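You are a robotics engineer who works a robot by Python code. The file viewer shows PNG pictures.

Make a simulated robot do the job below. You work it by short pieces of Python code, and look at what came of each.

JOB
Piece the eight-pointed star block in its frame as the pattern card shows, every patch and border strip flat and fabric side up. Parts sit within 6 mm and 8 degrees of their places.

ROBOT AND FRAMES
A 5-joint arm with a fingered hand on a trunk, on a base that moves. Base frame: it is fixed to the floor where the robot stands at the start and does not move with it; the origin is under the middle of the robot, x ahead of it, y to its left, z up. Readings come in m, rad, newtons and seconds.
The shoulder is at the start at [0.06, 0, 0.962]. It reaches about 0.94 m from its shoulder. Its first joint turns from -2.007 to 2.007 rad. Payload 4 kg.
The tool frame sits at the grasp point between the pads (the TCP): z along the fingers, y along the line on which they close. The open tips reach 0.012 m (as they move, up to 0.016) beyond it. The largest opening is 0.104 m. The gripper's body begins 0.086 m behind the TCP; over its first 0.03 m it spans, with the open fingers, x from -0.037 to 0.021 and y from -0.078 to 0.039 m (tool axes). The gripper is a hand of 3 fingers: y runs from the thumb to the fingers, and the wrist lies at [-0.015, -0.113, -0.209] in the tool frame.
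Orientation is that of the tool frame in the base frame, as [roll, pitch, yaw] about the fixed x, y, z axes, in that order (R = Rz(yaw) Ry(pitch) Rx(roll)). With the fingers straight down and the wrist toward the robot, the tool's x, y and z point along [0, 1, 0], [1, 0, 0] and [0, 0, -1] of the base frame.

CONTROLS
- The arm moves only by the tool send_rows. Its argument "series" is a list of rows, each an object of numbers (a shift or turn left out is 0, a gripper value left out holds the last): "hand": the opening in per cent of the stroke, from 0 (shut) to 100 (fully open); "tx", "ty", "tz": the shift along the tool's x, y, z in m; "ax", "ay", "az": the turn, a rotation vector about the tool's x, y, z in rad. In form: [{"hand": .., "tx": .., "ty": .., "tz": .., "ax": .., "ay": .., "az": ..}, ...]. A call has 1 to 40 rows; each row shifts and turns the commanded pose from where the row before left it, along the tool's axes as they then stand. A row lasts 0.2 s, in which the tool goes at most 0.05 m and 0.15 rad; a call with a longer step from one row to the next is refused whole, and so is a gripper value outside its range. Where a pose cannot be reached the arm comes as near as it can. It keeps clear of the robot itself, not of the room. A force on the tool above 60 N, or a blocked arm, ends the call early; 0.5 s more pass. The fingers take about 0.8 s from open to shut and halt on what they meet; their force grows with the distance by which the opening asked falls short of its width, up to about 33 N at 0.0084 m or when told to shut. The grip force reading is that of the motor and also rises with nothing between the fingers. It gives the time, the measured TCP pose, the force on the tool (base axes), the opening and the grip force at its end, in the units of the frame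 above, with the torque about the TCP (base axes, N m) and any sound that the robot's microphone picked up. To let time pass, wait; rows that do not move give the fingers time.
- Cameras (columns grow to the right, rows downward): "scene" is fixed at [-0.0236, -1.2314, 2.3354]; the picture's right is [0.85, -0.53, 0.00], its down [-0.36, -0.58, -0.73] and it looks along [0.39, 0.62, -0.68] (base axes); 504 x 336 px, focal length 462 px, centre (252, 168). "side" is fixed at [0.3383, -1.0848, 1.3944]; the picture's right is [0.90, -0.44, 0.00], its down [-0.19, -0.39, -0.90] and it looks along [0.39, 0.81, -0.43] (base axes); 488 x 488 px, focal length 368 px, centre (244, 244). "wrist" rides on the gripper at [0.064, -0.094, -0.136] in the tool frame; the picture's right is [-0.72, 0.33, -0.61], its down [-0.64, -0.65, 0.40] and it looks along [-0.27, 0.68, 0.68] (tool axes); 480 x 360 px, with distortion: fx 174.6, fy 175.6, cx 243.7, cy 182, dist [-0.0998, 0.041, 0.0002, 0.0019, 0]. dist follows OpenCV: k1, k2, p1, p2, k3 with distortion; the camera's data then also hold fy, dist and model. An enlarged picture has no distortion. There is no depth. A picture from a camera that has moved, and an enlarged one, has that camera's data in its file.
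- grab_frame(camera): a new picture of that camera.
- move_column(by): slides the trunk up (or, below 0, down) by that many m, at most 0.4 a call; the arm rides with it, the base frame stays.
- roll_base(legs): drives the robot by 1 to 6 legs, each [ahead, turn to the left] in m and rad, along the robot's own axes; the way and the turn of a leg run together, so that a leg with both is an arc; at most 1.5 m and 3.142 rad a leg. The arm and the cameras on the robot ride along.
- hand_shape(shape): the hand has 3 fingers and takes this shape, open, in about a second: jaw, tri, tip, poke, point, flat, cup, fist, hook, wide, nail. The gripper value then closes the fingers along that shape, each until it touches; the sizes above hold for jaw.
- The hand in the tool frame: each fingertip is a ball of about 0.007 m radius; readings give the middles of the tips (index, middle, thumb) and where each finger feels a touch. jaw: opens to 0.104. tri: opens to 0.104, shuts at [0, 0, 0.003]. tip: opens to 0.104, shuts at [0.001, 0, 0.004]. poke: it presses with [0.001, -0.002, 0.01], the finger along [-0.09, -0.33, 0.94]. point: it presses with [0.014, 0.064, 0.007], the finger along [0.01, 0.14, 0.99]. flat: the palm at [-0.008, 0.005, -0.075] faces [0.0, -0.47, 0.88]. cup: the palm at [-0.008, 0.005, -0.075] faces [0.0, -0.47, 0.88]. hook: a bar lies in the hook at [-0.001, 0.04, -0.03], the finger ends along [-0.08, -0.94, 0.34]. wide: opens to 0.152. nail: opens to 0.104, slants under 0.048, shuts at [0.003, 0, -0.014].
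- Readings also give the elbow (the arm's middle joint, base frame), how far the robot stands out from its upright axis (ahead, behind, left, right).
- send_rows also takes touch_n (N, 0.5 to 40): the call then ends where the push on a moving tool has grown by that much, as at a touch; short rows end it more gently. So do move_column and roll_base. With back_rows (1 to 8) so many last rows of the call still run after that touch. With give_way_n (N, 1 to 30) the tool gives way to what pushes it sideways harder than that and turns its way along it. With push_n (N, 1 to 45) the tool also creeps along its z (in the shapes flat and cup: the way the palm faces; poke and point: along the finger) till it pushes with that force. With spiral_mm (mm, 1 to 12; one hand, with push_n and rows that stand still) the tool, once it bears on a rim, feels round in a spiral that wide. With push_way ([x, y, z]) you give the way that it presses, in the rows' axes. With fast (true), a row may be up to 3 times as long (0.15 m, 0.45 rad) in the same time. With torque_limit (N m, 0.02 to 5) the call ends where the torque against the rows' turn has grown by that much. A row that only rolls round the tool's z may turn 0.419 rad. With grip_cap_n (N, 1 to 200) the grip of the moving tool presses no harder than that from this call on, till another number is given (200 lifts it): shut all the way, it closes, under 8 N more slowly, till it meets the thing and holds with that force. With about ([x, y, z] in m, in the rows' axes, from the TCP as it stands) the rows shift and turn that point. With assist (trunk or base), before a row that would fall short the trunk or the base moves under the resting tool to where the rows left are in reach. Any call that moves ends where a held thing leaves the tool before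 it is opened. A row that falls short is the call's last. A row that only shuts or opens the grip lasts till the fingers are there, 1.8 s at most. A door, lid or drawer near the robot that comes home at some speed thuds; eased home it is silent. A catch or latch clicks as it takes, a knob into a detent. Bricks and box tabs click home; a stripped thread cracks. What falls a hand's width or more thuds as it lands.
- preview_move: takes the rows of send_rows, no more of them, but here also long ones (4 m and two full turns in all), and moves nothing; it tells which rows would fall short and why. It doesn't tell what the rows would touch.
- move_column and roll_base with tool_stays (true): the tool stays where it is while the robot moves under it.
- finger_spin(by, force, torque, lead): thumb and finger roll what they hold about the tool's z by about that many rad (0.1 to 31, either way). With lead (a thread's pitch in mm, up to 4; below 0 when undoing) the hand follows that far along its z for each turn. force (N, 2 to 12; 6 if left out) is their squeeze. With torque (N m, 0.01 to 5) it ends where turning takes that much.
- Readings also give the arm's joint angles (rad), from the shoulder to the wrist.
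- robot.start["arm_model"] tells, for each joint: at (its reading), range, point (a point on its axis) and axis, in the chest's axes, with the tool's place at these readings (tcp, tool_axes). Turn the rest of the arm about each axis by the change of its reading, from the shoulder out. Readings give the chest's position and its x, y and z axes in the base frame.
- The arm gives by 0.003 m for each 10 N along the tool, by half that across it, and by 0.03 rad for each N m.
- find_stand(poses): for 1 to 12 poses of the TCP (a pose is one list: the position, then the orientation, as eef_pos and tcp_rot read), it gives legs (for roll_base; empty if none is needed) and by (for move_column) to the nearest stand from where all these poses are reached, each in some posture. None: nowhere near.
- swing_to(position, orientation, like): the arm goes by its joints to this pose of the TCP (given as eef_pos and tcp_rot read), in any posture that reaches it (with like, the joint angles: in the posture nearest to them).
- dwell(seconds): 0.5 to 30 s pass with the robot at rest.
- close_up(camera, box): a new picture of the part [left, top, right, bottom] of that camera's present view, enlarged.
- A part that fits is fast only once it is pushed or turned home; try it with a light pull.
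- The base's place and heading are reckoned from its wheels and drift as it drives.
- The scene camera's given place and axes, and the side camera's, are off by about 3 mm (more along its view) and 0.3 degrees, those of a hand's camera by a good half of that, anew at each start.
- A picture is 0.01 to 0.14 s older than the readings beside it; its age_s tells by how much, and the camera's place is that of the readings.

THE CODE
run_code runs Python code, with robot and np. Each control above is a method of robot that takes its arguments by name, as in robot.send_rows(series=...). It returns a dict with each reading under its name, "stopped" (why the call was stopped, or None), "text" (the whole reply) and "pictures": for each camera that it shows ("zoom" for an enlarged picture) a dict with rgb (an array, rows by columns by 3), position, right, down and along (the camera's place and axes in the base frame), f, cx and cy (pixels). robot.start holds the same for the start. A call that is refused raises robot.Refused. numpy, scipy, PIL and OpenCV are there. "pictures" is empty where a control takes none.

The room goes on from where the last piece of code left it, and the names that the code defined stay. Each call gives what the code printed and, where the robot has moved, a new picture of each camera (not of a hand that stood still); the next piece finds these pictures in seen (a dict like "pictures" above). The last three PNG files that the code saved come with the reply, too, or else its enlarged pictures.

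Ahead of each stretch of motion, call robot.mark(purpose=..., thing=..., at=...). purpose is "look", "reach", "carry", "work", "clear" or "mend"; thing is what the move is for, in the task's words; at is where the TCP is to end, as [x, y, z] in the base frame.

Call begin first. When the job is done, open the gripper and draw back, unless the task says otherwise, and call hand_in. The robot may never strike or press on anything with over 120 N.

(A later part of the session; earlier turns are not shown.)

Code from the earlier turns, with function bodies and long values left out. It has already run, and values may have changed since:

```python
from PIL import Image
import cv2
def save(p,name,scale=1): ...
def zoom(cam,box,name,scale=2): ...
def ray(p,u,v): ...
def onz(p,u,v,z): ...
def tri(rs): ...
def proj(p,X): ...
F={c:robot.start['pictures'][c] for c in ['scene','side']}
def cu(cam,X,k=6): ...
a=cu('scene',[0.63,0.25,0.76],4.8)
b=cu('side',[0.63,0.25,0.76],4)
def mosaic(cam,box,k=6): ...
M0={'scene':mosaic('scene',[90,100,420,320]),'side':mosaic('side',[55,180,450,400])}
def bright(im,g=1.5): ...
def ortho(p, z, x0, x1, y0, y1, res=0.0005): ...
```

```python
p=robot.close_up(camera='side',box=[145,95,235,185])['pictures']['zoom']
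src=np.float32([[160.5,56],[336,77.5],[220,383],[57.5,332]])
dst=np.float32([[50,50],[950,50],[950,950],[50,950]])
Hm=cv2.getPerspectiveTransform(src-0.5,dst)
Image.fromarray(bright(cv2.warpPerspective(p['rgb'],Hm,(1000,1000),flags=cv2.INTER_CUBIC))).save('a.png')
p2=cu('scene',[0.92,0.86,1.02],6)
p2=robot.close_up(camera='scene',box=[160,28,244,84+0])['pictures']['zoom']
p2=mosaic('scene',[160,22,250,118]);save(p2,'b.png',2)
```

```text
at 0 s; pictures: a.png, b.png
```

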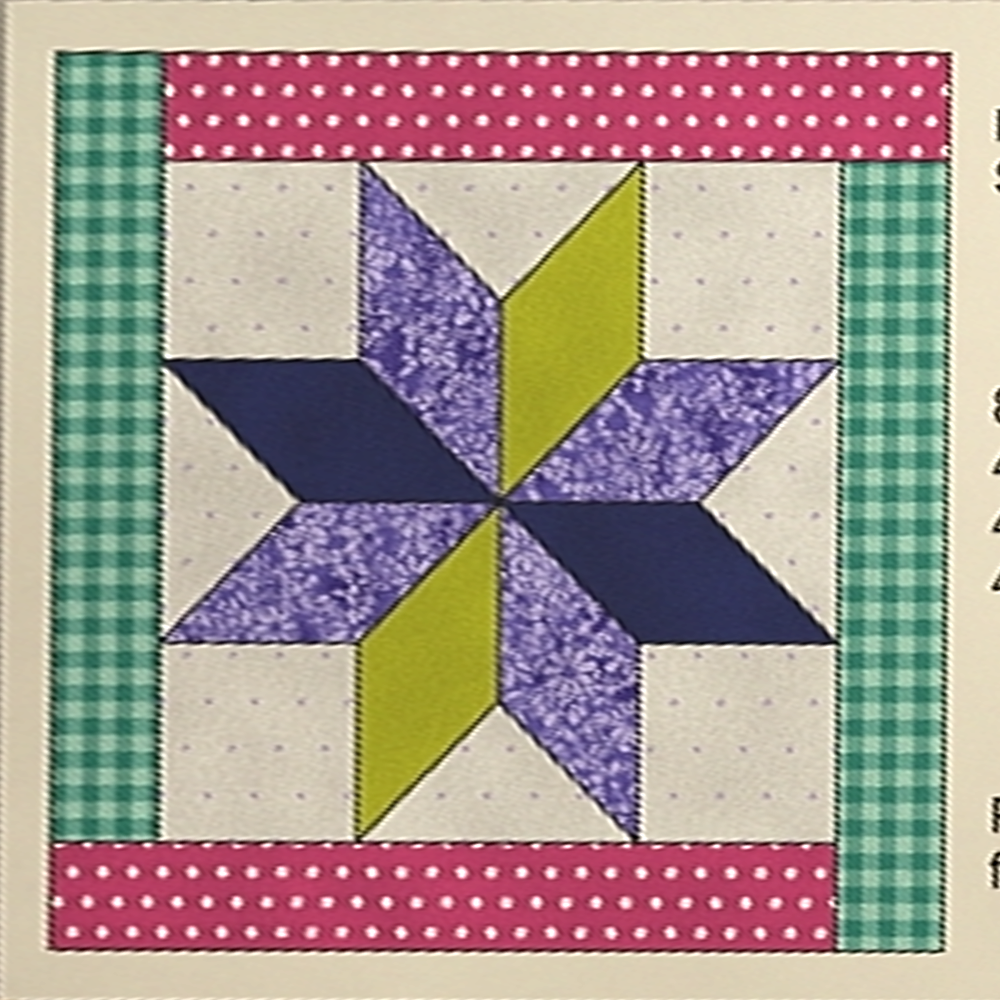

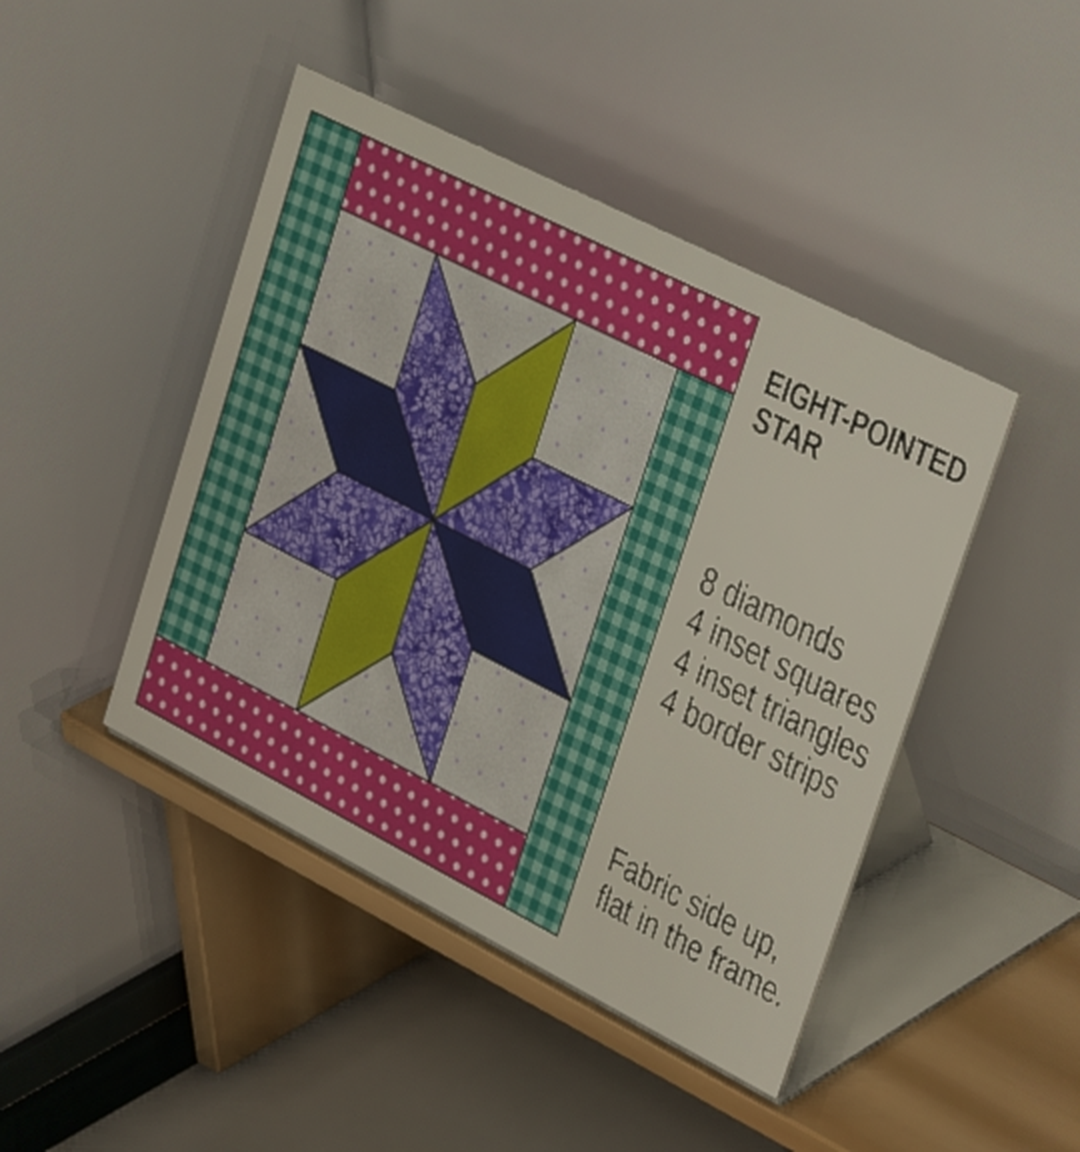

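```python
from scipy.spatial.transform import Rotation as Rot
from scipy.optimize import least_squares
from scipy.ndimage import map_coordinates, gaussian_filter1d
def R2(a): return np.array([[np.cos(a),-np.sin(a)],[np.sin(a),np.cos(a)]])
def Rz(a): return np.array([[np.cos(a),-np.sin(a),0],[np.sin(a),np.cos(a),0],[0,0,1.]])
D=np.deg2rad
def corr(p,c):
    # c = rotvec(3, about camera centre, base axes) + shift(3)
    R=Rot.from_rotvec(c[:3]).as_matrix(); q=dict(p)
    q['position']=np.array(p['position'])+c[3:6]
    for k in ('right','down','along'): q[k]=R@p[k]
    return q
def poly(kind,s):
    if kind=='dia':
        a=s[0]/2;b=s[1]/2; return np.array([[a,0],[0,b],[-a,0],[0,-b]])
    if kind=='sq':
        a=s[0]/2; return np.array([[a,a],[-a,a],[-a,-a],[a,-a]])
    if kind=='tri': # apex along +x, origin at centroid, s0 = hypotenuse
        h=s[0]/2; return np.array([[2*h/3,0],[-h/3,h],[-h/3,-h]])
    if kind=='strip':
        a=s[0]/2;b=s[1]/2; return np.array([[a,b],[-a,b],[-a,-b],[a,-b]])
def place(P,q): return P@R2(q[2]).T+np.array(q[:2])
def z3(P,z): return np.column_stack([P,np.full(len(P),z)])
def profile(p,A,B,hw,n=None):
    a,b=proj(p,np.array([A,B])); L=np.linalg.norm(b-a)
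    if L<3: return None
    t=(b-a)/L; nrm=np.array([-t[1],t[0]])
    n=n or int(min(max(L,5),60))
    s=np.arange(-hw-3,hw+3.01,0.25)
    pts=a+(b-a)*np.linspace(0,1,n)[:,None]
    G=pts[:,None,:]+s[None,:,None]*nrm-0.5
    H,W=p['rgb'].shape[:2]
    if G.min()<1 or G[...,0].max()>W-2 or G[...,1].max()>H-2: return None
    v=cv2.remap(p['rgb'],G[...,0].astype(np.float32),G[...,1].astype(np.float32),cv2.INTER_LINEAR).astype(float).mean(0)
    return s,v,(a+b)/2,nrm
def edge_obs(p,A,B,hw):
    r=profile(p,A,B,hw)
    if r is None: return None
    s,v,m,nrm=r
    g=gaussian_filter1d(v,3,axis=0,order=1)*4
    g=np.linalg.norm(g,axis=1)
    w=g*np.exp(-0.5*(s/hw)**2)*(abs(s)<=hw)
    i=int(np.argmax(w))
    while 0<i<len(s)-1 and (g[i+1]>g[i] or g[i-1]>g[i]): i+= 1 if g[i+1]>g[i] else -1
    if i<=0 or i>=len(s)-1: return None
    d=0.5*(g[i-1]-g[i+1])/(g[i-1]-2*g[i]+g[i+1]-1e-9)
    return m+nrm*(s[i]+0.25*d),nrm,g[i]
def segs(A,B,L=0.02,trim=0.003):
    l=np.linalg.norm(B-A); k=max(1,int(round((l-2*trim)/L)))
    ts=np.linspace(trim/l,1-trim/l,k+1)
    return list(zip(ts[:-1],ts[1:]))
def o2w(c,r): return np.array([1.1-r*0.001,0.8-c*0.001])
picks={'teal':[(487,189),(716,150),(720,179),(491,218)],'pink':[(448,350),(672,280),(680,308),(457,379)],
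'green':[(766,270),(750,330),(782,378),(797,319)],'purA':[(835,178),(830,238),(871,282),(877,222)],
'sqA':[(894,211),(950,198),(963,254),(907,268)],'triA':[(878,424),(830,452),(906,472)],
'navy':[(810,580),(858,549),(920,562),(871,592)],'purB':[(1417,72),(1412,132),(1452,177),(1457,118)],
'sqB':[(46,400),(101,383),(118,437),(63,455)],'triB':[(164,366),(142,415),(214,388)]}
KIND={'teal':'strip','pink':'strip','green':'dia','purA':'dia','purB':'dia','navy':'dia','sqA':'sq','sqB':'sq','triA':'tri','triB':'tri'}
Q0={}
for k,v in picks.items():
    P=np.array([o2w(*x) for x in v]);c=P.mean(0)
    d={'strip':P[0]-P[1],'dia':P[0]-c,'sq':P[0]-P[-1],'tri':P[0]-c}[KIND[k]]
    Q0[k]=np.array([*c,np.arctan2(d[1],d[0])]);print(k,c,np.rad2deg(Q0[k][2]))
SZ={'strip':[0.233,0.030],'dia':[0.109,0.045],'sq':[0.0575],'tri':[0.0786]}
# coarse camera alignment with hand-picked pairs from the two top views
pp=[((432,426),(432,408)),((702,348),(704,332)),((779,619),(782,604)),((382,342),(388,325)),((1116,374),(1114,360)),((1202,349),(1201,336)),((1394,144),(1401,136)),((1417,72),(1420,59)),((1455,344),(1452,330)),((810,580),(807,566)),((830,452),(827,437)),((164,366),(156,345)),((487,189),(481,170)),((766,270),(763,253)),((1191,481),(1190,469)),((835,178),(832,161))]
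uvs=[(proj(M0['scene'],[*o2w(*a),0.78])[0],proj(M0['side'],[*o2w(*b),0.78])[0]) for a,b in pp]
def res(x):
    c1=corr(M0['scene'],x[:6]);c2=corr(M0['side'],x[6:12]);X=x[12:].reshape(-1,3)
    r=[(proj(c1,X)-np.array([u[0] for u in uvs])).ravel(),(proj(c2,X)-np.array([u[1] for u in uvs])).ravel()]
    r+=[x[:3]/D(0.25),x[3:6]/0.004,x[6:9]/D(0.25),x[9:12]/0.004]
    z=X[[7,9,10,11,12,13,15],2];r.append((z-z.mean())/0.0005); z=X[:3,2];r.append((z-z.mean())/0.0005)
    return np.concatenate(r)
x0=np.concatenate([np.zeros(12),np.array([[*o2w(*a),0.78] for a,b in pp]).ravel()])
s=least_squares(res,x0,x_scale=0.01)
print(np.rad2deg(s.x[:3]),s.x[3:6],np.rad2deg(s.x[6:9]),s.x[9:12]);print(s.x[12:].reshape(-1,3));print(np.std(s.fun[:64]))
CC={'scene':s.x[:6].copy(),'side':s.x[6:12].copy()}
```

```text
teal [0.916  0.1965] 99.66506651224437
pink [0.7708 0.2358] 107.35402463626133
green [0.7758 0.0263] 8.130102354155984
purA [ 0.87   -0.0532] 19.33911131489203
sqA [ 0.8673 -0.1285] 12.847704858717666
triA [ 0.6507 -0.0713] -14.743562836470687
navy [ 0.5293 -0.0647] 99.58955170914824
purB [ 0.9753 -0.6345] 18.353447057817633
sqB [0.6813 0.718 ] 17.175903615746638
triB [0.7103 0.6267] 21.52260010790697
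[ 0.0378 -0.0927 -0.1938] [ 0.001  -0.0008  0.0002] [-0.0835  0.1128  0.1634] [-0.001   0.0008 -0.0002]
[[ 0.6869  0.3746  0.7742]
 [ 0.7643  0.1027  0.7742]
 [ 0.4915  0.0255  0.7741]
 [ 0.773   0.4283  0.7705]
 [ 0.7327 -0.3185  0.7823]
 [ 0.7571 -0.4044  0.782 ]
 [ 0.9711 -0.591   0.7673]
 [ 1.0352 -0.6195  0.7798]
 [ 0.7553 -0.6621  0.7944]
 [ 0.5282 -0.01    0.7798]
 [ 0.6566 -0.0302  0.7799]
 [ 0.7456  0.6369  0.7797]
 [ 0.921   0.313   0.7799]
 [ 0.8393  0.0334  0.7798]
 [ 0.6254 -0.3927  0.7812]
 [ 0.931  -0.0357  0.7799]]
0.2122322689558786
at 0 s; pictures: none, as the robot has not moved
```

```python
def prism_edges(P,zt,zb,campos,bottom=True):
    # P CCW polygon (world xy). returns list of (A,B,tag)
    E=[]
    n=len(P)
    for i in range(n):
        a,b=P[i],P[(i+1)%n]; t=b-a; nr=np.array([t[1],-t[0]])/np.linalg.norm(t)
        v=campos-np.array([*((a+b)/2),zt]); v/=np.linalg.norm(v)
        f=nr@v[:2]
        E.append((i,'t',f))
        if bottom and f>0.2: E.append((i,'b',f))
    return E
names=list(Q0)
# initial top poses from the corrected scene camera
c1=corr(M0['scene'],CC['scene'])
for k,v in picks.items():
    P=np.array([onz(c1,*proj(M0['scene'],[*o2w(*x),0.78])[0],0.78)[:2] for x in v]);c=P.mean(0)
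    d={'strip':P[0]-P[1],'dia':P[0]-c,'sq':P[0]-P[-1],'tri':P[0]-c}[KIND[k]]
    Q0[k]=np.array([*c,np.arctan2(d[1],d[0])])
fr0=np.array([(0.6869+0.4915)/2,(0.3746+0.0255)/2,D(15.8)])
def unpack(x):
    d={'cc':{'scene':x[:6],'side':x[6:12]},'zt':x[12],'zr':x[13],'fr':x[14:17],'fo':x[17],'fi':x[18],
       'sz':{'strip':x[19:21],'dia':x[21:23],'sq':x[23:24],'tri':x[24:25]},'q':{k:x[25+3*i:28+3*i] for i,k in enumerate(names)}}
    return d
X=np.concatenate([CC['scene'],CC['side'],[0.78,0.773],fr0,[0.299,0.269],SZ['strip'],SZ['dia'],SZ['sq'],SZ['tri']]+[Q0[k] for k in names])
def polys(d):
    o={k:(place(poly(KIND[k],d['sz'][KIND[k]]),d['q'][k]),d['zt']) for k in names}
    o['fo']=(place(poly('sq',[d['fo']]),d['fr']),d['zr']);o['fi']=(place(poly('sq',[d['fi']]),d['fr']),d['zr'])
    return o
def gather(d,hw):
    obs=[];o=polys(d)
    for cam in M0:
        p=corr(M0[cam],d['cc'][cam])
        for k,(P,z) in o.items():
            for i,tag,f in prism_edges(P,z,0,p['position'],False):
                if k=='fi' and f<0: continue
                if k=='fo' and f>0: continue
                A=np.array([*P[i],z]);B=np.array([*P[(i+1)%len(P)],z])
                for t0,t1 in segs(A,B,0.025 if k[0]!='f' else 0.04):
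                    e=edge_obs(p,A+(B-A)*t0,A+(B-A)*t1,hw)
                    if e is not None and e[2]>1.0: obs.append((cam,k,i,(t0+t1)/2,e[0],e[1],1.0 if (f<0 or k=='fi') else 0.5))
    return obs
def resid(x,obs):
    d=unpack(x);o=polys(d);cs={c:corr(M0[c],d['cc'][c]) for c in M0};r=[]
    for cam,k,i,t,m,nr,w in obs:
        P,z=o[k];pt=P[i]+(P[(i+1)%len(P)]-P[i])*t
        r.append(w*(proj(cs[cam],[*pt,z])[0]-m)@nr/0.4)
    return np.concatenate([r,x[:3]/D(0.25),x[3:6]/0.004,x[6:9]/D(0.25),x[9:12]/0.004])
for hw in (4,2.5,2):
    obs=gather(unpack(X),hw)
    s=least_squares(resid,X,args=(obs,),loss='soft_l1',x_scale=0.01,max_nfev=15);X=s.x
    d=unpack(X);print(hw,len(obs),np.median(abs(s.fun))*0.4,d['zt'],d['zr'],d['fr'][:2],np.rad2deg(d['fr'][2]),d['fo'],d['fi'],d['sz'])
for k in names: print(k,d['q'][k][:2],np.rad2deg(d['q'][k][2]))
def overlay(p,plist,center,half,scale,gain=1.5):
    u,v=proj(p,center)[0]; l=int(u-half[0]);t=int(v-half[1])
    im=np.array(Image.fromarray(bright(p['rgb'],gain)).crop((l,t,l+2*half[0],t+2*half[1])).resize((2*half[0]*scale,2*half[1]*scale),Image.BICUBIC))
    for P in plist:
        uv=(proj(p,P)-[l,t])*scale-0.5
        cv2.polylines(im,[np.round(uv*16).astype(np.int32)],True,(255,255,0),1,cv2.LINE_AA,4)
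    return im
o=polys(d)
for cam,fn in (('scene','a.png'),('side','b.png')):
    p=corr(M0[cam],d['cc'][cam])
    ims=[overlay(p,[z3(*o[k])],[*d['q'][k][:2],0.775],(65,65),3) for k in names[2:]]
    Image.fromarray(np.vstack([np.hstack(ims[:4]),np.hstack(ims[4:])])).save(fn)
```

```text
4 259 0.20887358434088063 0.7806446748500523 0.7742704919223398 [0.59   0.1995] 15.84982665730893 0.2999595268048757 0.2699061884538742 {'strip': array([0.2322, 0.0281]), 'dia': array([0.1111, 0.0441]), 'sq': array([0.0587]), 'tri': array([0.0821])}
2.5 260 0.14893101571492195 0.7807226590746451 0.7745087093042082 [0.5901 0.1991] 15.927278260483567 0.2997568153245281 0.26989113413856497 {'strip': array([0.2317, 0.027 ]), 'dia': array([0.1072, 0.0443]), 'sq': array([0.0587]), 'tri': array([0.0821])}
2 260 0.09256363048107395 0.7805829730259836 0.7744375353267724 [ 0.2725 -0.3748] 15.959558180018012 1.228240157716797 -0.6584768402765524 {'strip': array([0.2319, 0.0263]), 'dia': array([0.1071, 0.0443]), 'sq': array([0.0586]), 'tri': array([0.0821])}
teal [0.9284 0.1925] 99.64702564283965
pink [0.7841 0.237 ] 107.45169952934529
green [0.7895 0.0281] 7.176520004992115
purA [ 0.8835 -0.0503] 17.121141308948925
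sqA [ 0.878  -0.1319] 16.253367443728113
triA [ 0.6609 -0.0721] -15.275086129953857
navy [ 0.5401 -0.0622] 101.51731068779411
purB [ 0.9882 -0.6341] 17.34251635354803
sqB [0.6937 0.7176] 18.644149466898668
triB [0.723  0.6249] 22.856583061819578
at 0 s; pictures: a.png, b.png
```

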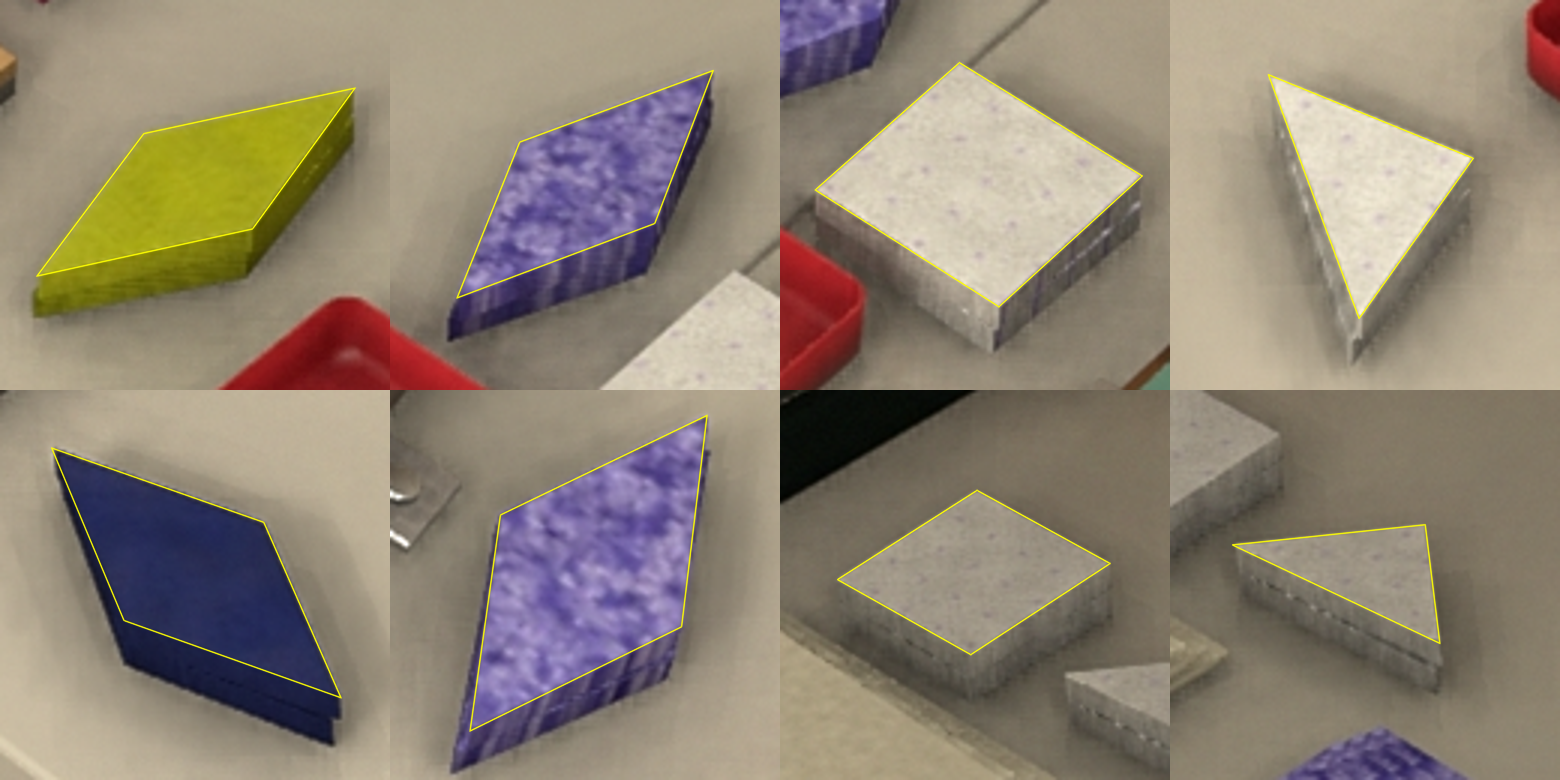

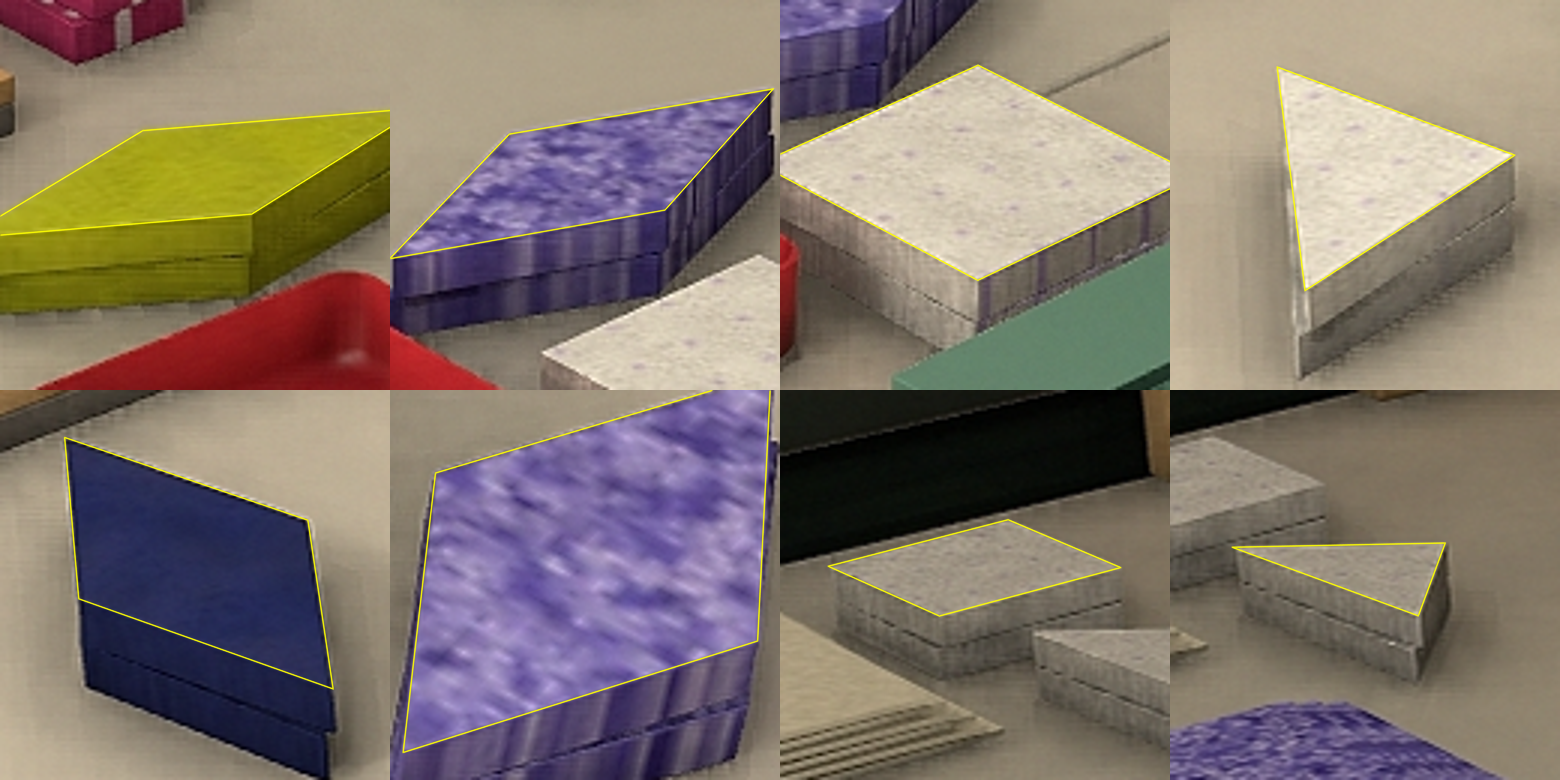

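```python
X[14:19]=[0.5901,0.1991,D(15.9),0.2998,0.2699];X[19:21]=[0.2335,0.031]
d=unpack(X);o=polys(d)
for cam,fn in (('scene','a.png'),('side','b.png')):
    p=corr(M0[cam],d['cc'][cam])
    ims=[overlay(p,[z3(*o['fo']),z3(*o['fi'])],[*c,d['zr']],(32,32),6) for c in place(poly('sq',[0.28]),d['fr'])]
    ims2=[overlay(p,[z3(*o[k])],[*place(np.array([[s*0.108,0]]),d['q'][k])[0],0.777],(32,32),6) for k in ('teal','pink') for s in (1,-1)]
    Image.fromarray(np.vstack([np.hstack(ims),np.hstack(ims2)])).save(fn)
```

```text
at 0 s; pictures: a.png, b.png
```

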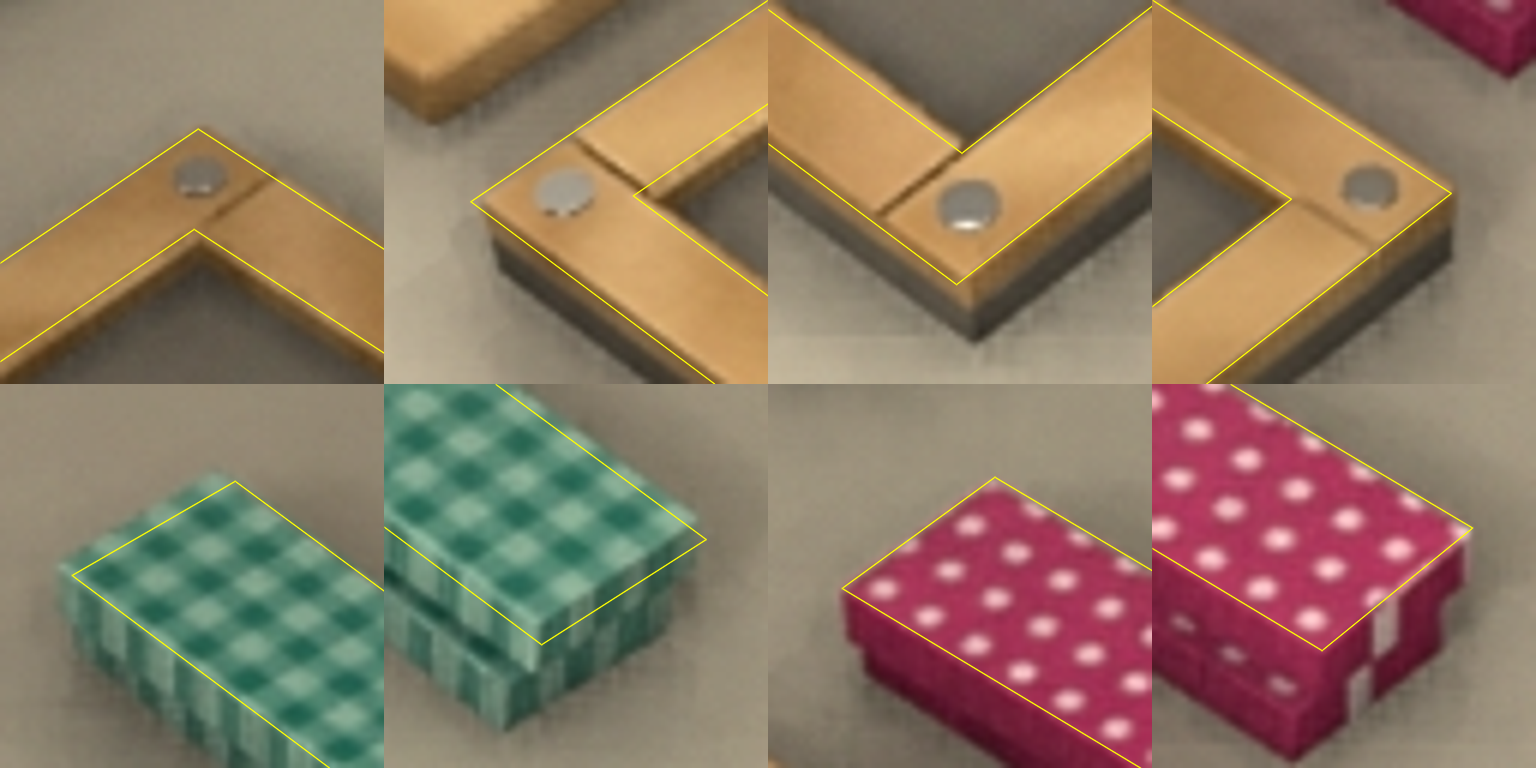

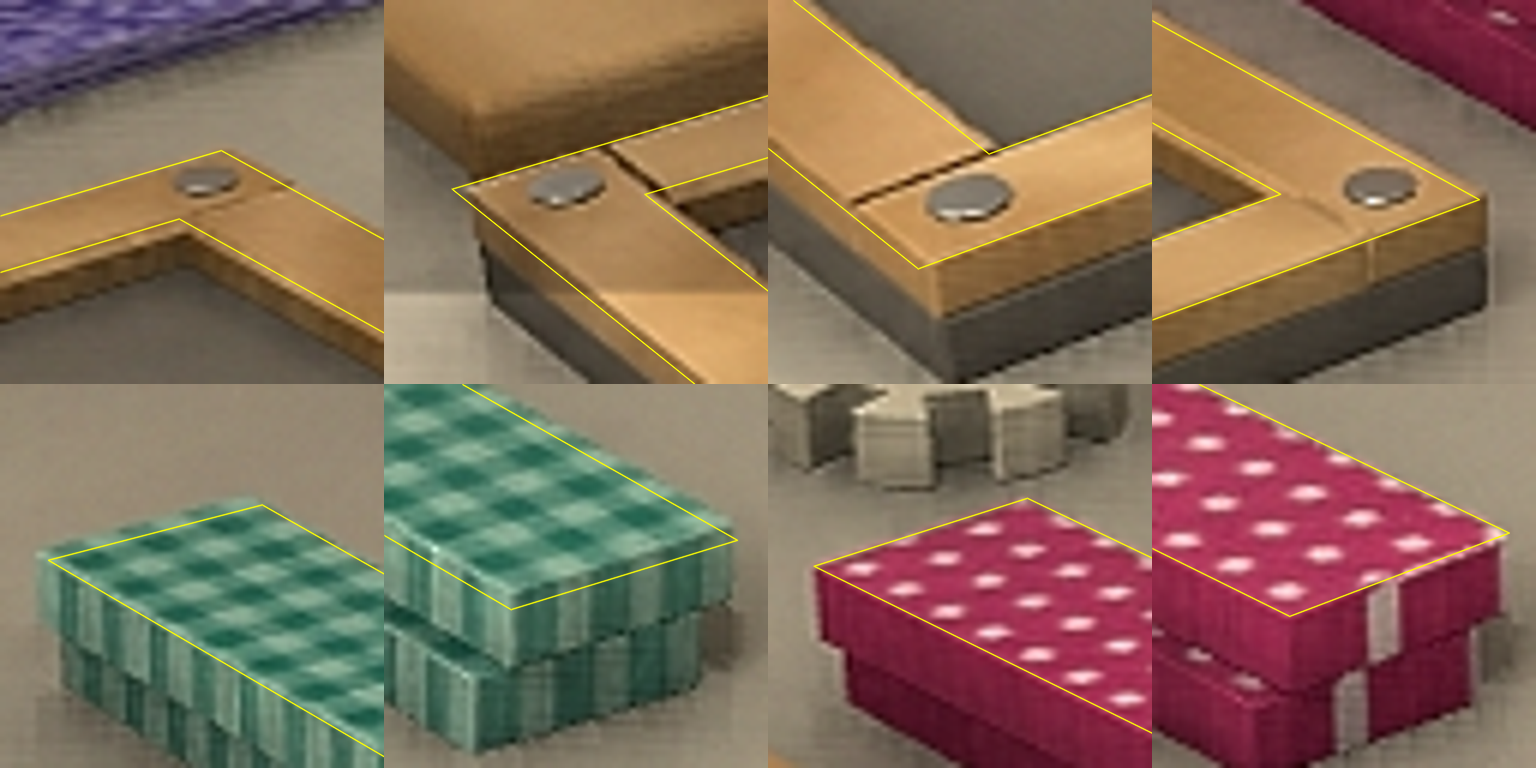

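```python
X[14:19]=[0.5908,0.1982,D(15.9),0.298,0.268];X[19:21]=[0.2335,0.029]
X[25:28]+=[0.0007,0.0035,D(0.3)]
def gather(d,hw):
    obs=[];o=polys(d)
    for cam in M0:
        p=corr(M0[cam],d['cc'][cam])
        for k,(P,z) in o.items():
            for i,tag,f in prism_edges(P,z,0,p['position'],False):
                A=np.array([*P[i],z]);B=np.array([*P[(i+1)%len(P)],z])
                for t0,t1 in segs(A,B,0.025 if (k[0]!='f' and KIND[k]!='strip') else 0.05):
                    e=edge_obs(p,A+(B-A)*t0,A+(B-A)*t1,hw)
                    if e is not None and e[2]>1.0: obs.append((cam,k,i,(t0+t1)/2,e[0],e[1],1.0 if ((f<0)!=(k=='fi')) else 0.5))
    return obs
for hw in (1.5,1.5):
    obs=gather(unpack(X),hw)
    s=least_squares(resid,X,args=(obs,),loss='soft_l1',x_scale=0.01,max_nfev=15);X=s.x
    d=unpack(X);print(hw,len(obs),np.median(abs(s.fun))*0.4,d['zt'],d['zr'],d['fr'][:2],np.rad2deg(d['fr'][2]),d['fo'],d['fi'],d['sz'])
for k in names: print(k,d['q'][k][:2],np.rad2deg(d['q'][k][2]))
o=polys(d)
p=corr(M0['side'],d['cc']['side'])
def zprof(p,A,B,zs):
    out=[]
    for z in zs:
        pts=z3(A+(B-A)*np.linspace(0.1,0.9,80)[:,None],z);uv=proj(p,pts)-0.5
        out.append(cv2.remap(p['rgb'],uv[None,:,0].astype(np.float32),uv[None,:,1].astype(np.float32),cv2.INTER_LINEAR)[0])
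    return np.array(out)
zs=np.arange(0.785,0.754,-0.0001)
ims=[]
for k,i in (('fo',2),('fo',1),('fi',0),('fi',3),('purB',2),('green',2),('navy',1),('pink',1),('sqA',1),('triA',2)):
    P=o[k][0];im=zprof(p,P[i],P[(i+1)%len(P)],zs);ims.append(im)
    g=np.linalg.norm(gaussian_filter1d(im.astype(float).mean(1),3,axis=0,order=1),axis=1)
    print(k,i,[(round(zs[j],4),round(g[j],1)) for j in range(1,len(g)-1) if g[j]>g[j-1] and g[j]>g[j+1] and g[j]>0.8])
Image.fromarray(bright(np.hstack(ims))).resize((1600,620)).save('a.png')
```

```text
1.5 260 0.10287261050367823 0.7803399302396801 0.7745027240547232 [0.5899 0.1973] 15.957585931850254 0.2997377057250359 0.26870765826045107 {'strip': array([0.2337, 0.0287]), 'dia': array([0.107 , 0.0443]), 'sq': array([0.0584]), 'tri': array([0.082])}
1.5 260 0.10537526290476418 0.7803413518032809 0.774500772028719 [0.5899 0.1973] 15.957500783107637 0.29973472501350185 0.26871082513425787 {'strip': array([0.2337, 0.0287]), 'dia': array([0.107 , 0.0443]), 'sq': array([0.0584]), 'tri': array([0.082])}
teal [0.9286 0.1948] 100.26826857988712
pink [0.7835 0.2352] 107.77646232037291
green [0.7885 0.027 ] 7.136359820136063
purA [ 0.8824 -0.0514] 17.088566264481763
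sqA [ 0.877  -0.1328] 16.31395182909314
triA [ 0.66  -0.073] -15.256586888952096
navy [ 0.5393 -0.063 ] 101.55502234886563
purB [ 0.9873 -0.6347] 17.349262491447313
sqB [0.6925 0.7158] 18.63052333158089
triB [0.7218 0.6232] 22.9063003558696
fo 2 [(np.float64(0.7837), np.float64(7.8)), (np.float64(0.7827), np.float64(1.3)), (np.float64(0.7748), np.float64(6.7)), (np.float64(0.7696), np.float64(3.8)), (np.float64(0.7688), np.float64(1.2)), (np.float64(0.768), np.float64(1.5)), (np.float64(0.7626), np.float64(1.3)), (np.float64(0.7615), np.float64(8.0)), (np.float64(0.7579), np.float64(0.9))]
fo 1 [(np.float64(0.7767), np.float64(1.0)), (np.float64(0.7752), np.float64(6.0)), (np.float64(0.7697), np.float64(3.7)), (np.float64(0.7639), np.float64(0.9)), (np.float64(0.7622), np.float64(7.2))]
fi 0 [(np.float64(0.7821), np.float64(6.0)), (np.float64(0.781), np.float64(1.3)), (np.float64(0.7729), np.float64(6.4)), (np.float64(0.7692), np.float64(2.3)), (np.float64(0.7682), np.float64(3.4))]
fi 3 [(np.float64(0.7729), np.float64(5.9)), (np.float64(0.7691), np.float64(2.1)), (np.float64(0.7679), np.float64(1.3))]
purB 2 [(np.float64(0.7803), np.float64(6.0)), (np.float64(0.7714), np.float64(2.4)), (np.float64(0.7703), np.float64(1.5)), (np.float64(0.7604), np.float64(3.1)), (np.float64(0.7574), np.float64(0.8))]
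green 2 [(np.float64(0.7813), np.float64(0.9)), (np.float64(0.7804), np.float64(4.7)), (np.float64(0.7715), np.float64(3.4)), (np.float64(0.7705), np.float64(1.1)), (np.float64(0.7617), np.float64(3.4)), (np.float64(0.7587), np.float64(1.0))]
navy 1 [(np.float64(0.7803), np.float64(2.0)), (np.float64(0.7713), np.float64(1.8)), (np.float64(0.7703), np.float64(1.4)), (np.float64(0.7608), np.float64(6.4))]
pink 1 [(np.float64(0.7834), np.float64(1.5)), (np.float64(0.7814), np.float64(1.9)), (np.float64(0.7802), np.float64(6.5)), (np.float64(0.772), np.float64(1.2)), (np.float64(0.7709), np.float64(1.2)), (np.float64(0.7631), np.float64(0.9)), (np.float64(0.762), np.float64(4.7)), (np.float64(0.7581), np.float64(0.8))]
sqA 1 [(np.float64(0.7815), np.float64(1.2)), (np.float64(0.7804), np.float64(8.5)), (np.float64(0.7716), np.float64(3.0)), (np.float64(0.7621), np.float64(1.1))]
triA 2 [(np.float64(0.7805), np.float64(10.6)), (np.float64(0.7792), np.float64(0.9)), (np.float64(0.7717), np.float64(2.5)), (np.float64(0.7617), np.float64(1.3)), (np.float64(0.7585), np.float64(1.1)), (np.float64(0.7567), np.float64(0.8))]
at 0 s; pictures: a.png
```

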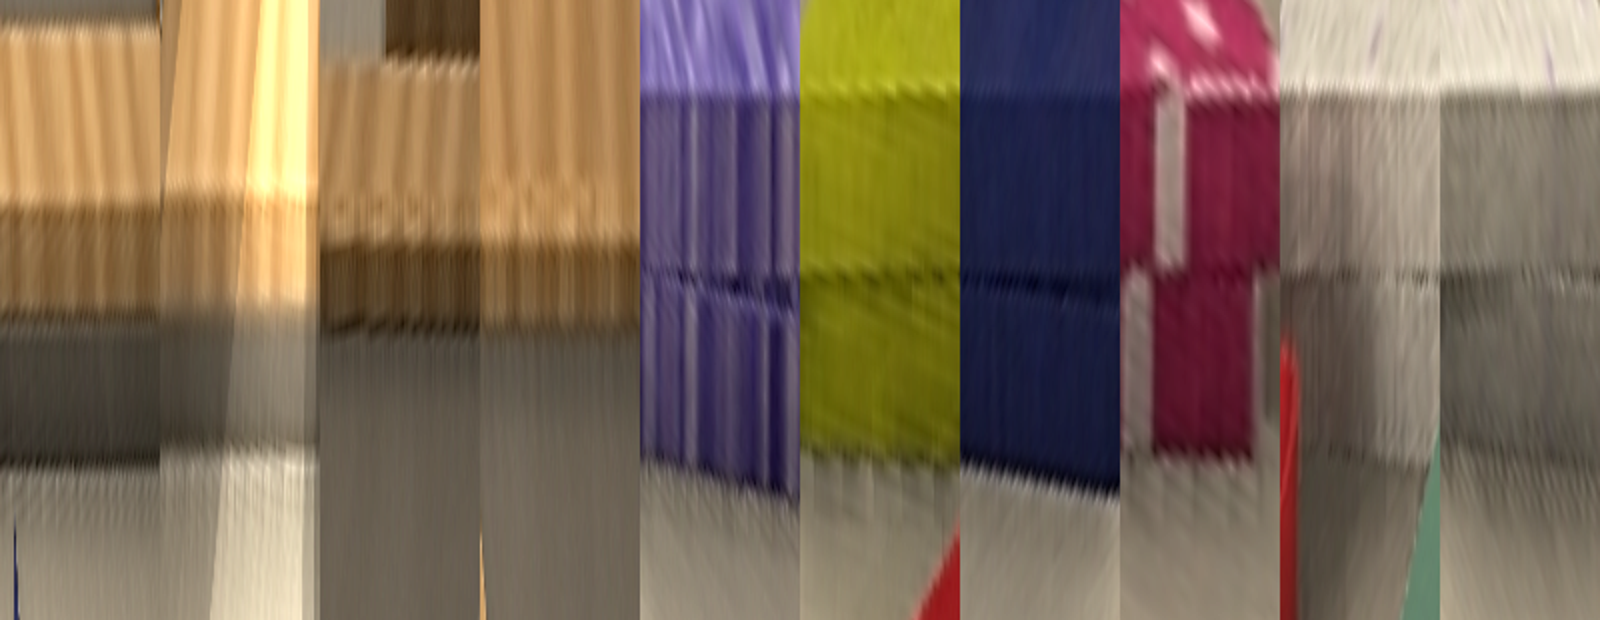

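```python
dF=d
a=cu('side',[0.2729,0.5857,1.06],6);save(a,'a.png',2)
b=robot.close_up(camera='wrist',box=[180,120,380,300])['pictures']['zoom'];save(b,'b.png',2)
print({k:v for k,v in b.items() if k!='rgb'})
c=robot.close_up(camera='scene',box=[0,80,200,336])['pictures']['zoom'];save(c,'c.png',3)
print({k:v for k,v in c.items() if k!='rgb'})
print(robot.start['text'])
```

```text
{'position': array([0.1787, 0.5208, 1.1543]), 'right': array([0.789 , 0.0418, 0.6129]), 'down': array([ 0.3593, -0.8407, -0.4051]), 'along': array([ 0.4983,  0.5398, -0.6785]), 'f': 330.5, 'cx': 167.0, 'cy': 122.9, 'age_s': 0.031}
{'position': array([-0.0236, -1.2314,  2.3354]), 'right': array([ 0.8476, -0.5307,  0.    ]), 'down': array([-0.3626, -0.5791, -0.7302]), 'along': array([ 0.3875,  0.6189, -0.6832]), 'f': 605.8, 'cx': 330.8, 'cy': 115.5, 'age_s': 0.05}
t: 0.0
eef_pos: [0.2729, 0.5857, 1.0195]
tcp_rot: [-3.141, -0.001, 2.769]
force: [-0.2, -0.6, -0.2]
wrist_torque: [0.03, -0.03, 0.02]
finger_gap: 0.1034
gripper_force: 0.1
shape: jaw
fingertips: [[0.0055, 0.0581, 0.0028], [-0.0118, 0.059, 0.0035], [-0.0002, -0.0594, 0.0011]]
joint angles: [-1.199, 0.361, 0.0, 1.419, 0.0, 0.716, -0.002]
elbow: [0.1164, 0.1449, 1.2681]
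trunk travel left (down, up): [-0.475, 0.515]
robot x, y, heading: [-0.0026, 0.0029, 0.004]
stands out: [0.319, 0.286, 0.657, 0.326]
chest position: [0.0004, -0.0001, 0.962]
chest axes: [[1.0, 0.0, 0.0], [0.0, 1.0, -0.0002], [0.0, 0.0002, 1.0]]
at 0 s; pictures: a.png, b.png, c.png
```

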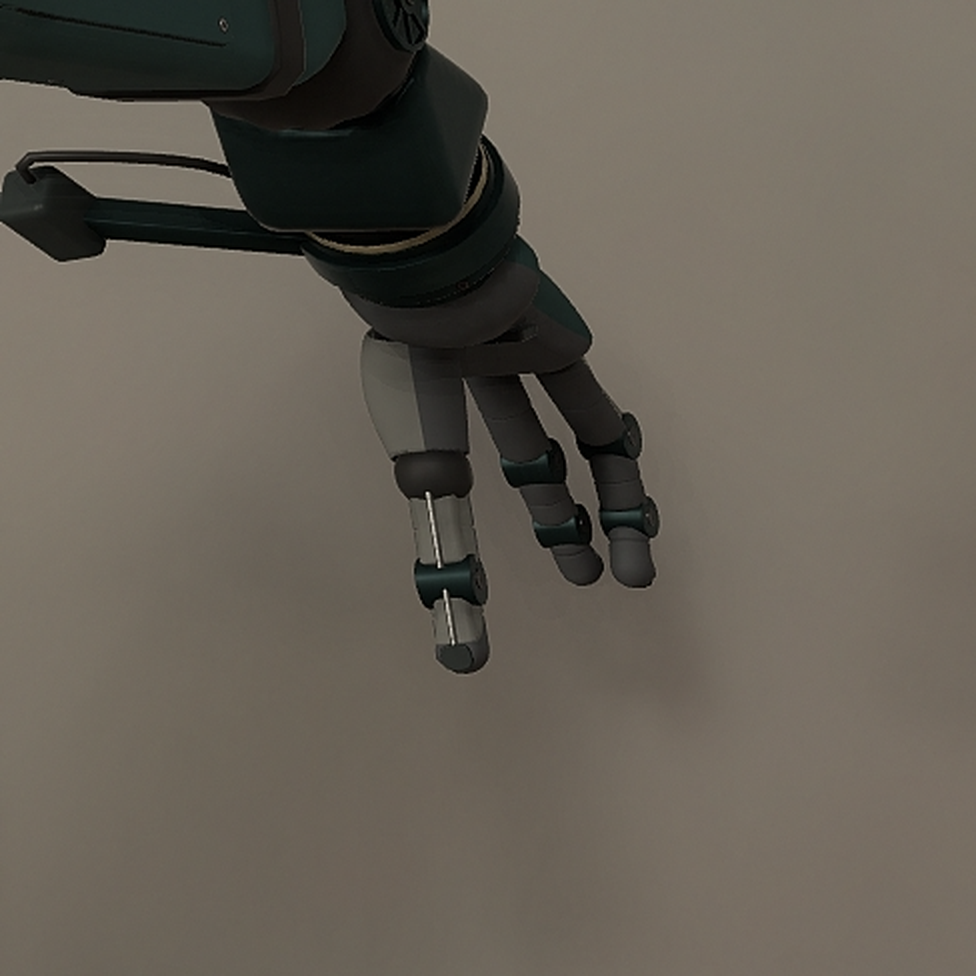

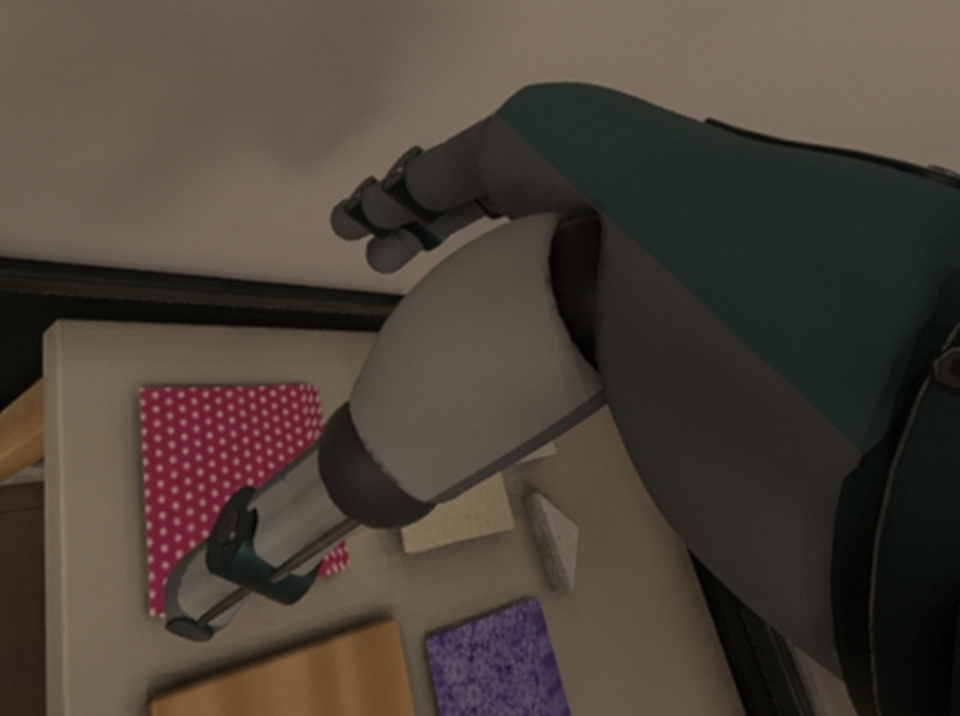

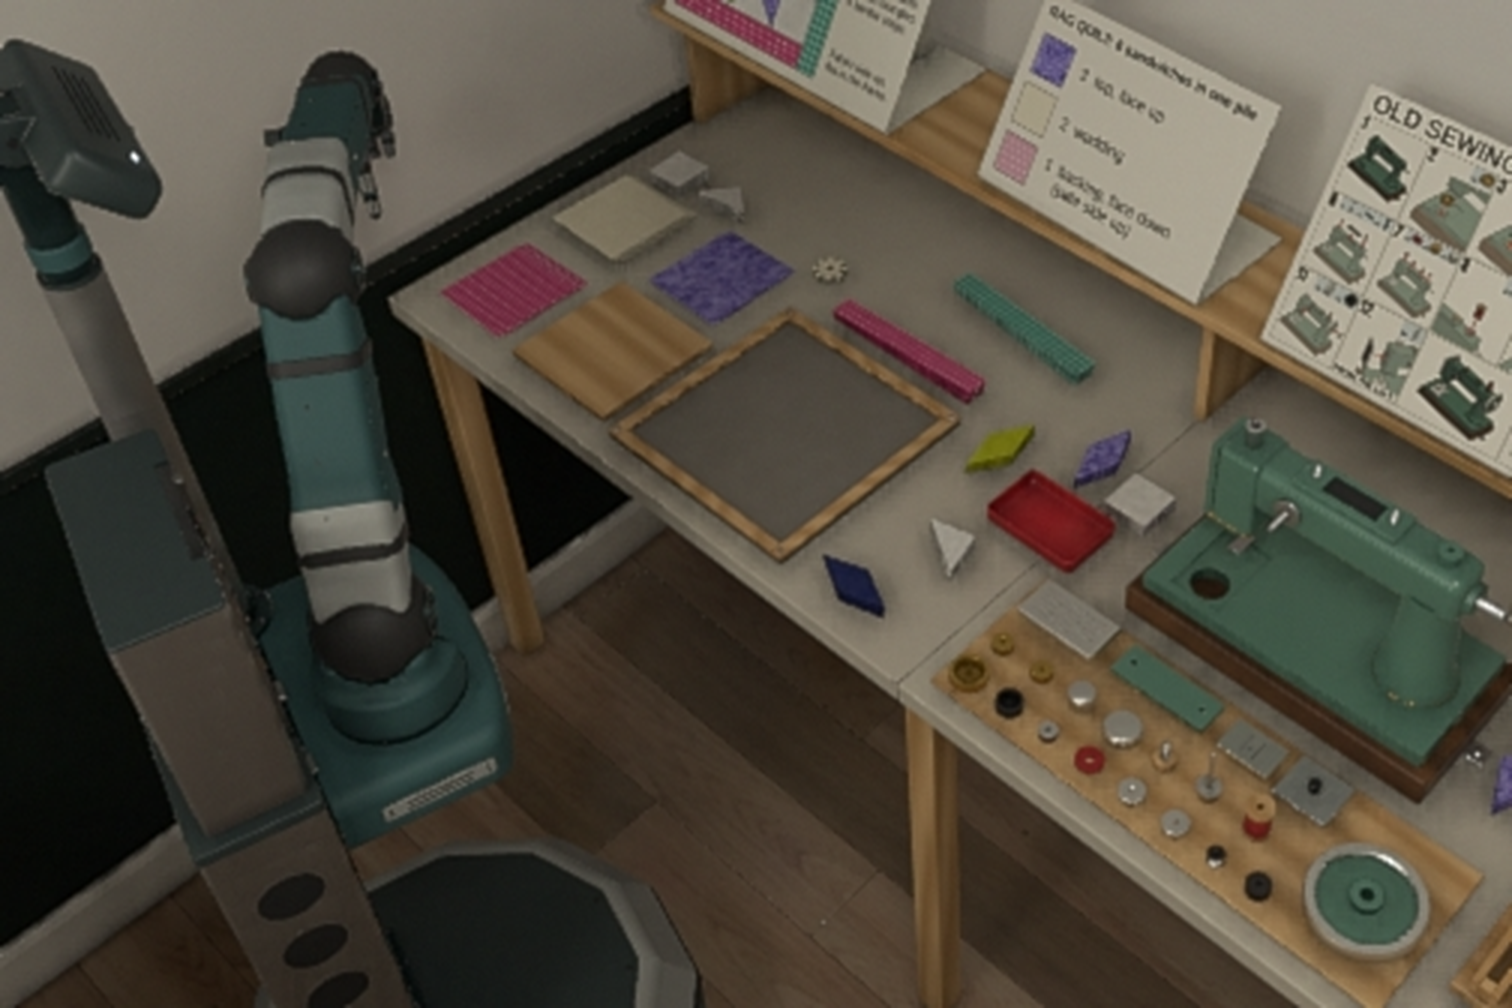

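```python
CC={k:v.copy() for k,v in dF['cc'].items()}
FR=dF['fr'].copy()
def w2t(P):
    P=np.array(P,float); Q=P.copy(); Q[...,:2]=(P[...,:2]-FR[:2])@R2(FR[2]); return Q
def t2w(P):
    P=np.array(P,float); Q=P.copy(); Q[...,:2]=P[...,:2]@R2(FR[2]).T+FR[:2]; return Q
cz=corr(c,CC['scene'])
for n,(u,v,z) in {'table front-left':(390,299,0.762),'table joint front':(900,681,0.762),'leg1 foot':(523,653,0),'leg1 foot r':(543,645,0),'wall foot':(600,560,0),'wall foot2':(130,870,0),'support foot':(1203,420,0.762),'support1 foot':(697,123,0.762),'leg2 top':(930,720,0.72),'base r':(700,980,0.28),'plat fr':(512,735,0.86),'plat fl':(440,560,0.86),'plat fr low':(510,770,0.79)}.items():
    P=onz(cz,u/3,v/3,z);print(n,P,w2t(P))
sA=robot.close_up(camera='scene',box=[230,100,440,290])['pictures']['zoom'];save(sA,'a.png',3)
sB=robot.close_up(camera='side',box=[230,170,430,370])['pictures']['zoom'];save(sB,'b.png',2)
sC=robot.close_up(camera='side',box=[0,200,288,488])['pictures']['zoom'];save(sC,'c.png',2)
```

```text
table front-left [0.2632 0.6847 0.762 ] [-0.1801  0.5584  0.762 ]
table joint front [ 0.5207 -0.1956  0.762 ] [-0.1746 -0.3587  0.762 ]
leg1 foot [0.3028 0.672  0.    ] [-0.1455  0.5353  0.    ]
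leg1 foot r [0.3358 0.6701 0.    ] [-0.1143  0.5244  0.    ]
wall foot [0.4838 0.7864 0.    ] [0.0599 0.5956 0.    ]
wall foot2 [-0.3196  0.605   0.    ] [-0.7623  0.642   0.    ]
support foot [ 1.0284 -0.0544  0.762 ] [ 0.3524 -0.3626  0.762 ]
support1 foot [0.77   0.8255 0.762 ] [0.3459 0.5544 0.762 ]
leg2 top [ 0.5368 -0.229   0.72  ] [-0.1683 -0.3953  0.72  ]
base r [ 0.2615 -0.1326  0.28  ] [-0.4064 -0.2269  0.28  ]
plat fr [ 0.1367 -0.1164  0.86  ] [-0.522 -0.177  0.86 ]
plat fl [0.1538 0.1328 0.86  ] [-0.437   0.0579  0.86  ]
plat fr low [ 0.1273 -0.1019  0.79  ] [-0.527  -0.1605  0.79  ]
at 0 s; pictures: a.png, b.png, c.png
```

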